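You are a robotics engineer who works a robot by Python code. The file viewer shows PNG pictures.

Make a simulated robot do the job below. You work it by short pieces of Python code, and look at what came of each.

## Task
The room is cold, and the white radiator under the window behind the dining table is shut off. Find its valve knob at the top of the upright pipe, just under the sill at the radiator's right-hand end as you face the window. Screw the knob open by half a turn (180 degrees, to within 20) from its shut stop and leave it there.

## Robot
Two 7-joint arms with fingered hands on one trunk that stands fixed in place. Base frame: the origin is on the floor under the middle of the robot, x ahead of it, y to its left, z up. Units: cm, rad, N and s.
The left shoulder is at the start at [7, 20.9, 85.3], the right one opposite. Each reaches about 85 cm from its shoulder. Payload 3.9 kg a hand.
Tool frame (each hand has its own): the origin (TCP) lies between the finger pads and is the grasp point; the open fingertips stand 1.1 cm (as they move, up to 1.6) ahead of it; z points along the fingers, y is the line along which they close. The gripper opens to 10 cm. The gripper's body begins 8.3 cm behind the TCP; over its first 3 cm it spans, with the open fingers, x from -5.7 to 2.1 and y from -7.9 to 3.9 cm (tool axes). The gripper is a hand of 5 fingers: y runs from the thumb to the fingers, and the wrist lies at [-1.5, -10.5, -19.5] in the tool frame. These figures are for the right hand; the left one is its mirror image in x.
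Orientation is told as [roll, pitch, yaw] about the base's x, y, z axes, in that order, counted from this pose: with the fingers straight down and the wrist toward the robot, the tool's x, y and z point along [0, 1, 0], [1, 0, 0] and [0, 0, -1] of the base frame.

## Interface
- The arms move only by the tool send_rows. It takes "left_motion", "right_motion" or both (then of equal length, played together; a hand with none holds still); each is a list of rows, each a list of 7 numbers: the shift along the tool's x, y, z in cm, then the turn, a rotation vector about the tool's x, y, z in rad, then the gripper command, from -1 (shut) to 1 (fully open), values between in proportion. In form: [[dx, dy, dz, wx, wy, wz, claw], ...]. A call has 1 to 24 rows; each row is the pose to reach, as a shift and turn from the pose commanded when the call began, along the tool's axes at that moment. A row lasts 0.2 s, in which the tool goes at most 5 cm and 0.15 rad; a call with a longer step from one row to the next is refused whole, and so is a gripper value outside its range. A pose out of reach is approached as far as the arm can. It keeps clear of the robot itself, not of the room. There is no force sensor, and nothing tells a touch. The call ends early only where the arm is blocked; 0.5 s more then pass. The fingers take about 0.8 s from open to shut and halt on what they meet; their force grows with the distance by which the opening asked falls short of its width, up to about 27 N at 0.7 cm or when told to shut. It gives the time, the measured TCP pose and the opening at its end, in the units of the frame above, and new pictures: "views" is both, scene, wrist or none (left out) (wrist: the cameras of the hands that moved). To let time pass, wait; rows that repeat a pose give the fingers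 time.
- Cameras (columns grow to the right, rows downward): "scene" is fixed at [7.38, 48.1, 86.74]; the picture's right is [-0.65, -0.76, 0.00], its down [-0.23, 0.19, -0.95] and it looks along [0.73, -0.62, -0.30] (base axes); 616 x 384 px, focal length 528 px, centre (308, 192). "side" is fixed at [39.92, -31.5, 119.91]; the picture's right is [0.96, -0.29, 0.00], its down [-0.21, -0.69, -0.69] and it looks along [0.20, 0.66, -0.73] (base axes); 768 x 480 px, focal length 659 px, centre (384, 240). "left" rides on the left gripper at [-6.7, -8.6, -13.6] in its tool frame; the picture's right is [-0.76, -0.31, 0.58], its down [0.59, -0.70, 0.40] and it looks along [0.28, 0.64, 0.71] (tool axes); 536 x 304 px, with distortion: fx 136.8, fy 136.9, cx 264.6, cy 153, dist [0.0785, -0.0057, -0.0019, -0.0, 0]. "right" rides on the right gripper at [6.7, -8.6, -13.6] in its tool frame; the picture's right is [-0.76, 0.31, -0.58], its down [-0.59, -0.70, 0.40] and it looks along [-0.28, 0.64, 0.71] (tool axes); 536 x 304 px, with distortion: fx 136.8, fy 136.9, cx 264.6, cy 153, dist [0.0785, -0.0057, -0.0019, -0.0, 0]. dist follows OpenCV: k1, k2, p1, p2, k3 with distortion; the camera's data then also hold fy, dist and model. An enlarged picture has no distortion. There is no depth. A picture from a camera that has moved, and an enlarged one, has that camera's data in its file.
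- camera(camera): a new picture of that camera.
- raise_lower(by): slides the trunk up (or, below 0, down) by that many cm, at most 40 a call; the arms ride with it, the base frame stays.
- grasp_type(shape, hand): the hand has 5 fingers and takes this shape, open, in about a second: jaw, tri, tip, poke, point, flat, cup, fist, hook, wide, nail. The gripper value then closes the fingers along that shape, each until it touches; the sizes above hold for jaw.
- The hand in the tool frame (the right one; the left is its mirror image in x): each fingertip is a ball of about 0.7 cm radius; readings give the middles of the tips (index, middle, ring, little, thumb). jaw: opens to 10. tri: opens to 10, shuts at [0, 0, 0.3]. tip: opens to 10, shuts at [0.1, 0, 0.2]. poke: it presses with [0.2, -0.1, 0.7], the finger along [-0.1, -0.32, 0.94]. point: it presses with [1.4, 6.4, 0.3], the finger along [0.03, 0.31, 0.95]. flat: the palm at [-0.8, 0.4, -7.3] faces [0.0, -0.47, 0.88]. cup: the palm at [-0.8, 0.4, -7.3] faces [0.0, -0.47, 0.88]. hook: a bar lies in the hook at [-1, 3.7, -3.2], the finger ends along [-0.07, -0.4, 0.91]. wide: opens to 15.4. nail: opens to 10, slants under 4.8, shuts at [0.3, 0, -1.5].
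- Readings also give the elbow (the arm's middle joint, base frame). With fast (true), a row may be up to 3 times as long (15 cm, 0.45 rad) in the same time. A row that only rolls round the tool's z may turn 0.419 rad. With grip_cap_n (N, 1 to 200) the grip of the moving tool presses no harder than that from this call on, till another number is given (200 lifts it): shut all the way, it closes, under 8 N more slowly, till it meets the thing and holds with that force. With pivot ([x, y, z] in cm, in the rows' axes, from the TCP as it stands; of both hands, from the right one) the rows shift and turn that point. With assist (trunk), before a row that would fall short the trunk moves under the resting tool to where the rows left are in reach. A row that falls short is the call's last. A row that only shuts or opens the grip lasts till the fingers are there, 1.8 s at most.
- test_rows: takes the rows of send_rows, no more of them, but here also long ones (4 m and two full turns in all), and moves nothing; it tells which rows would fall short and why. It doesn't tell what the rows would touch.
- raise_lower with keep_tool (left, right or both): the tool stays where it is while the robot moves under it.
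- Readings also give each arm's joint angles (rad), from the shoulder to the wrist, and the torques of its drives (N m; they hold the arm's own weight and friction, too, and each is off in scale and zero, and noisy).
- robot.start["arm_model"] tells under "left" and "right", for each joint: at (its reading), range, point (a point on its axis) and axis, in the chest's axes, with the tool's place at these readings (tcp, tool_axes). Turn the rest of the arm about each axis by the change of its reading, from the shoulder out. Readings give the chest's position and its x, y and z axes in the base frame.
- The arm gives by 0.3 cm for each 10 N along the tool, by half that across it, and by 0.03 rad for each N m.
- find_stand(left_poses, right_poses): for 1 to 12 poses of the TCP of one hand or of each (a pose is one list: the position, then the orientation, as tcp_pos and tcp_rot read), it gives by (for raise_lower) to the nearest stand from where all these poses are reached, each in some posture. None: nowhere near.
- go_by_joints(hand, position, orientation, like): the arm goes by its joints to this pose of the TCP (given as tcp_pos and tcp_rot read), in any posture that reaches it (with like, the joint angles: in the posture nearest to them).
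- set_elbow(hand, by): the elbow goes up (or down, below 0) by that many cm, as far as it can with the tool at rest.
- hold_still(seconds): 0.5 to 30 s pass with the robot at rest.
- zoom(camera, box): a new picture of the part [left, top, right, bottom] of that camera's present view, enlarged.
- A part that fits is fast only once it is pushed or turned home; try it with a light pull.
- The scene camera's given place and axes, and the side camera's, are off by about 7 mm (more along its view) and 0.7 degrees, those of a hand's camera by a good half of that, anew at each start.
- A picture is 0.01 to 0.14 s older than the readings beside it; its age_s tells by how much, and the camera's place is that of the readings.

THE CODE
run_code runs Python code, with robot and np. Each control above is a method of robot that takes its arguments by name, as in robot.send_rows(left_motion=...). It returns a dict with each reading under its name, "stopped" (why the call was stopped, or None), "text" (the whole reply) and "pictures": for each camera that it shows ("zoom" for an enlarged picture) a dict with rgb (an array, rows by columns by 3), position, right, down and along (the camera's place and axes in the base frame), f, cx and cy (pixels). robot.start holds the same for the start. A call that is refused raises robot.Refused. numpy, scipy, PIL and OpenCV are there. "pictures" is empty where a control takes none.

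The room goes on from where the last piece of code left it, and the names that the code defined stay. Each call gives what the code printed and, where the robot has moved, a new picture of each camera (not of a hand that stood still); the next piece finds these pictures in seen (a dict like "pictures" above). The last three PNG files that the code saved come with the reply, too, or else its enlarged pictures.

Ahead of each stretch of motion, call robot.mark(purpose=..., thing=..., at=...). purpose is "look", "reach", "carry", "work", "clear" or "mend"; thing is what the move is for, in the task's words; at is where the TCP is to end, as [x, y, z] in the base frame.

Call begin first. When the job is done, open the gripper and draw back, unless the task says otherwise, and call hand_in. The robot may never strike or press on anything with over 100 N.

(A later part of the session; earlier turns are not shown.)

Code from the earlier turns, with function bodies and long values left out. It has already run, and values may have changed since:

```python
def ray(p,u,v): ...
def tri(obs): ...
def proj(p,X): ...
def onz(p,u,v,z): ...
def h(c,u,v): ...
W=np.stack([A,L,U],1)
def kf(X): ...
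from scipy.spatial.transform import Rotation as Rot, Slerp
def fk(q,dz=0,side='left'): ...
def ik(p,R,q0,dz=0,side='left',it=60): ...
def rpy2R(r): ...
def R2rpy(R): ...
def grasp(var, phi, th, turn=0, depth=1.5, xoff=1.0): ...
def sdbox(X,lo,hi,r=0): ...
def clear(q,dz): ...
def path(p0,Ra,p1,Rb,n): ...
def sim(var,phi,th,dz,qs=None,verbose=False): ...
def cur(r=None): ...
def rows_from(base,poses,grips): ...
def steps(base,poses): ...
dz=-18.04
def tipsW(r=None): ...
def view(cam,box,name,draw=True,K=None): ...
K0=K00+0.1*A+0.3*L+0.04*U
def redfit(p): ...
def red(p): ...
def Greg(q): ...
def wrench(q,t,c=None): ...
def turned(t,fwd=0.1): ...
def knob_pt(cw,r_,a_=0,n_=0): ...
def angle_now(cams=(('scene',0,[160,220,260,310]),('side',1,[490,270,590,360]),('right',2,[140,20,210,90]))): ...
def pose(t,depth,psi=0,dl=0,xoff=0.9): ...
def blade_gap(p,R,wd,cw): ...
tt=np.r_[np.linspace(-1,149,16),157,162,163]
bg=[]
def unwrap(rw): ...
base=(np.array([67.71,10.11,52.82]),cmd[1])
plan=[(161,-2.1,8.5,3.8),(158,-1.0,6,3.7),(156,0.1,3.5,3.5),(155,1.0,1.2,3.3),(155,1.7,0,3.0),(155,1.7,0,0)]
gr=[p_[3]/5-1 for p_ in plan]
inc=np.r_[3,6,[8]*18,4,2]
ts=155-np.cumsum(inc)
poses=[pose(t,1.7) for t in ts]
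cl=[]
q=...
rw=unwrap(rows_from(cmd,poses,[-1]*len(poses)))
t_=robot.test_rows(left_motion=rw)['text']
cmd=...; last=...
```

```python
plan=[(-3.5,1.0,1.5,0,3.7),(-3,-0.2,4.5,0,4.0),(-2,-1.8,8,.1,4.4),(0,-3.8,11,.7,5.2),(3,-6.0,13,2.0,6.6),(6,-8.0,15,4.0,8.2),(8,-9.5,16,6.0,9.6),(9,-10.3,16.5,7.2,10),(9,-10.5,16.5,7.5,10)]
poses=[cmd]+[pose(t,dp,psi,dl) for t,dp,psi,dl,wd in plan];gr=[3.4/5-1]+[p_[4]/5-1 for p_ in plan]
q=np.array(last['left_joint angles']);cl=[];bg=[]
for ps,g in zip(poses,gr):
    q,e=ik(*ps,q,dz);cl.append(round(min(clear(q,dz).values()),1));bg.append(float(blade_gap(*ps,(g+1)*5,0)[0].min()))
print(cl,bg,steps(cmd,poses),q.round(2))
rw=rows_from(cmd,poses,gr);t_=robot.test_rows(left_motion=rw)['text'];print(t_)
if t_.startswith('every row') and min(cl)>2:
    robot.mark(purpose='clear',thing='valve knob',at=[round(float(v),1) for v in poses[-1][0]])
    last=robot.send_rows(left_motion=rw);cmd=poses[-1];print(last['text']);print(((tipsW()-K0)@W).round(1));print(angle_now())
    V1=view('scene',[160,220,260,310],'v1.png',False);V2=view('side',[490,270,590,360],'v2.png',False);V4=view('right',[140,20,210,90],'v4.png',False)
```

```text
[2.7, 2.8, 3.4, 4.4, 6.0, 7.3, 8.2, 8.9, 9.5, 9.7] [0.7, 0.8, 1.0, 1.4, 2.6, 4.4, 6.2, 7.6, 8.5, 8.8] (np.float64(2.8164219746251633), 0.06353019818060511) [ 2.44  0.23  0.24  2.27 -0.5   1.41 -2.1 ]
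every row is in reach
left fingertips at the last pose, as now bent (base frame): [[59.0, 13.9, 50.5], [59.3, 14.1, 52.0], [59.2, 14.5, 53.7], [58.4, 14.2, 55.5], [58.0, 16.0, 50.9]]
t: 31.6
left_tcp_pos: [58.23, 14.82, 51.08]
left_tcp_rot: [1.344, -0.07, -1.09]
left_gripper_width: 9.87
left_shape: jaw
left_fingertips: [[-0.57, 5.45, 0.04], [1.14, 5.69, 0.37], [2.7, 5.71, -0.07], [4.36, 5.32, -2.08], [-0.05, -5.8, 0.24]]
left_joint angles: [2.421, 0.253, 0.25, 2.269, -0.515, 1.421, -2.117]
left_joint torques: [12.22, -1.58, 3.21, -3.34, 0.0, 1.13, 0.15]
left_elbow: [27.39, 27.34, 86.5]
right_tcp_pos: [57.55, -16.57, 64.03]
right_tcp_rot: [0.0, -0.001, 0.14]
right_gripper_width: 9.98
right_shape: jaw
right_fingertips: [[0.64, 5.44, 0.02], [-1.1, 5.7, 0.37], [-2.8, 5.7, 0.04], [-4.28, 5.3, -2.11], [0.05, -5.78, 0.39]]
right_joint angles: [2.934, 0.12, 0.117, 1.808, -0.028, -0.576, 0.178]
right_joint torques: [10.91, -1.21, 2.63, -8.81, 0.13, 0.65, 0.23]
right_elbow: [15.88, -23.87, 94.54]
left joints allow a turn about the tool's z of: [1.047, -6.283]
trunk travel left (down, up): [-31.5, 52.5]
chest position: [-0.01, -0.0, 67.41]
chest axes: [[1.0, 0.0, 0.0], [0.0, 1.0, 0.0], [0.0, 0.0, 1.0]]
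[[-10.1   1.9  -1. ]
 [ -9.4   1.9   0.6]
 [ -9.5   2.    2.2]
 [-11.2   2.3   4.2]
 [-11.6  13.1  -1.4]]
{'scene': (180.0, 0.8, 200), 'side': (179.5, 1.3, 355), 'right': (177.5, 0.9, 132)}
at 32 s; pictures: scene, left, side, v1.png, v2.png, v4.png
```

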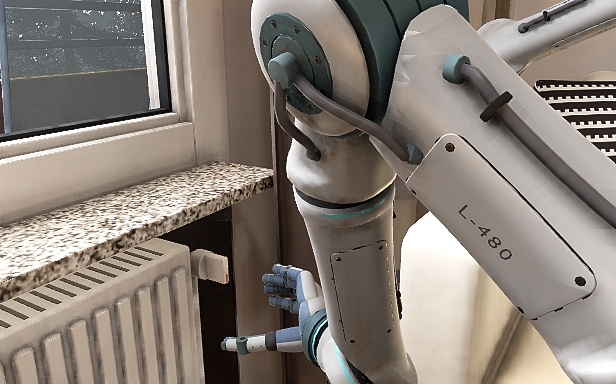

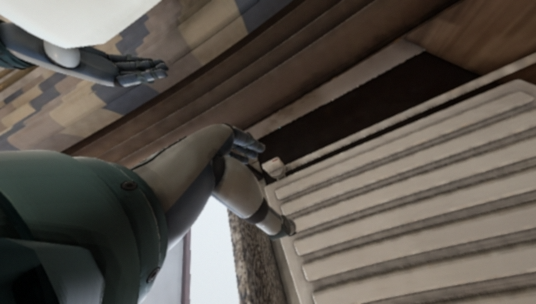

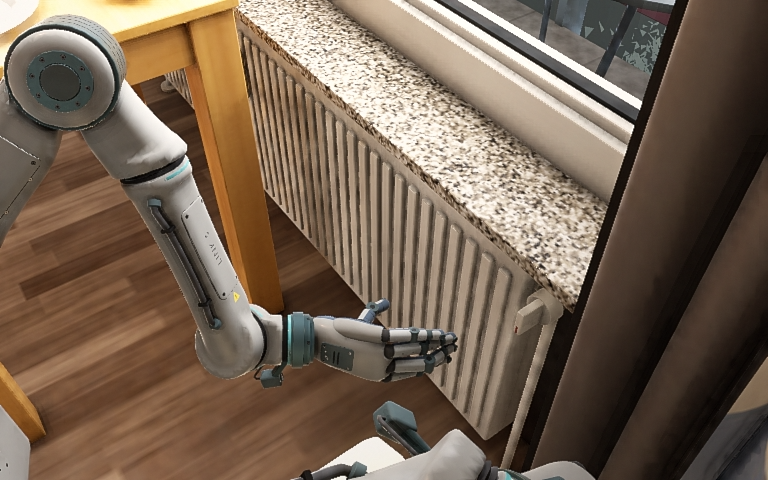

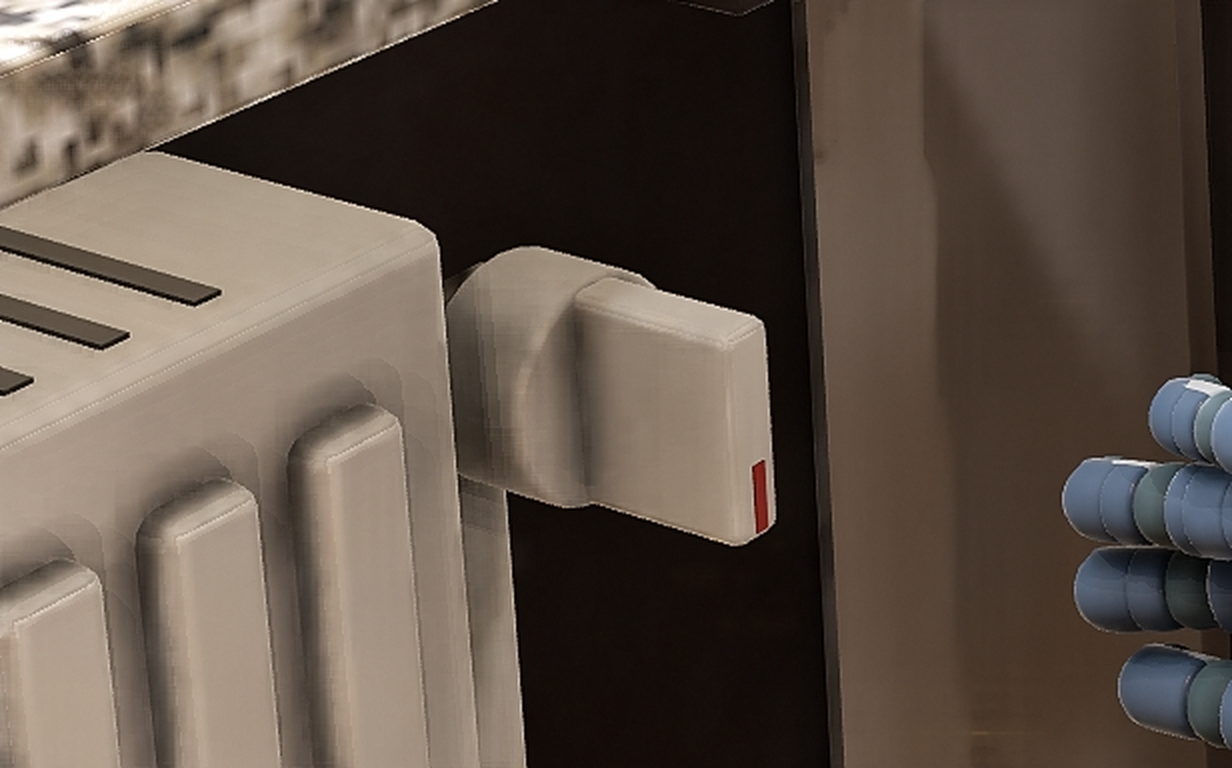

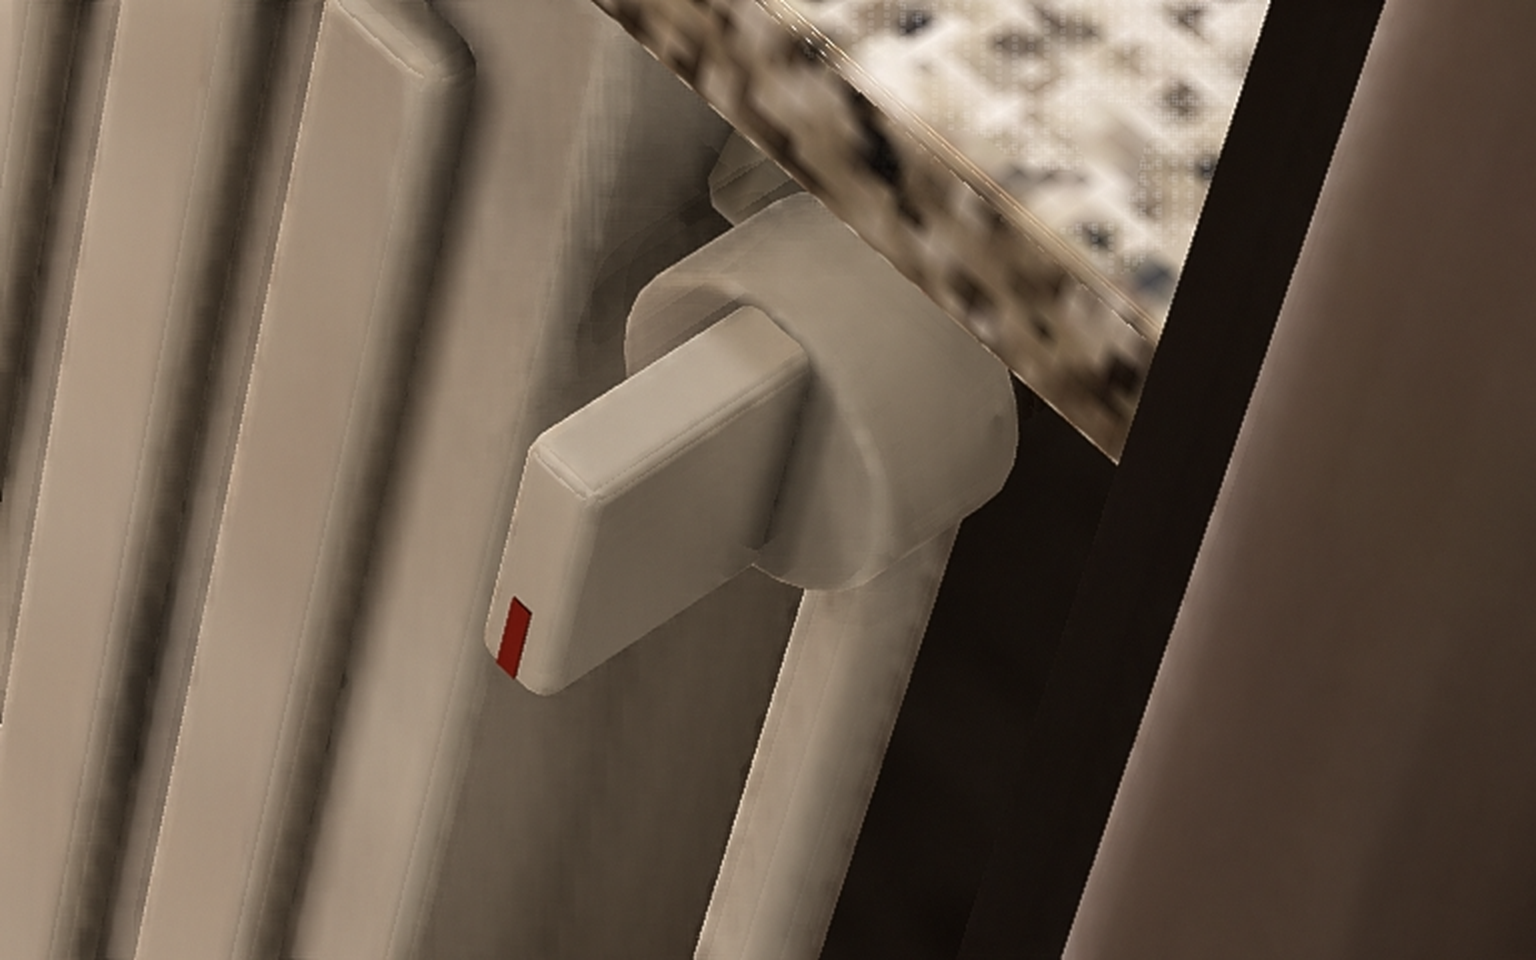

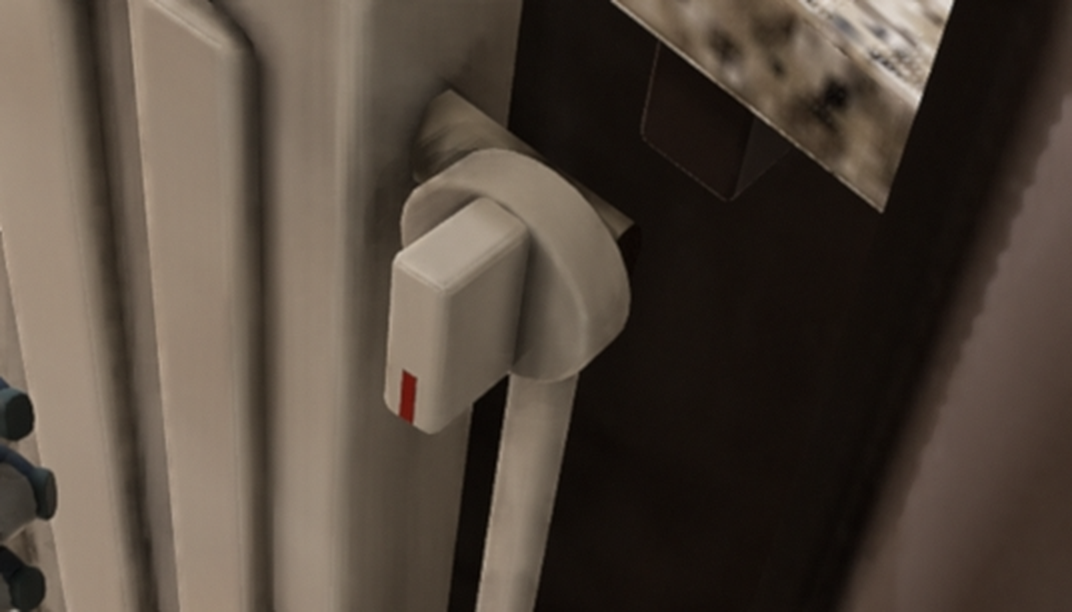

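Request:
hand_in()

```text
Handed in.
```

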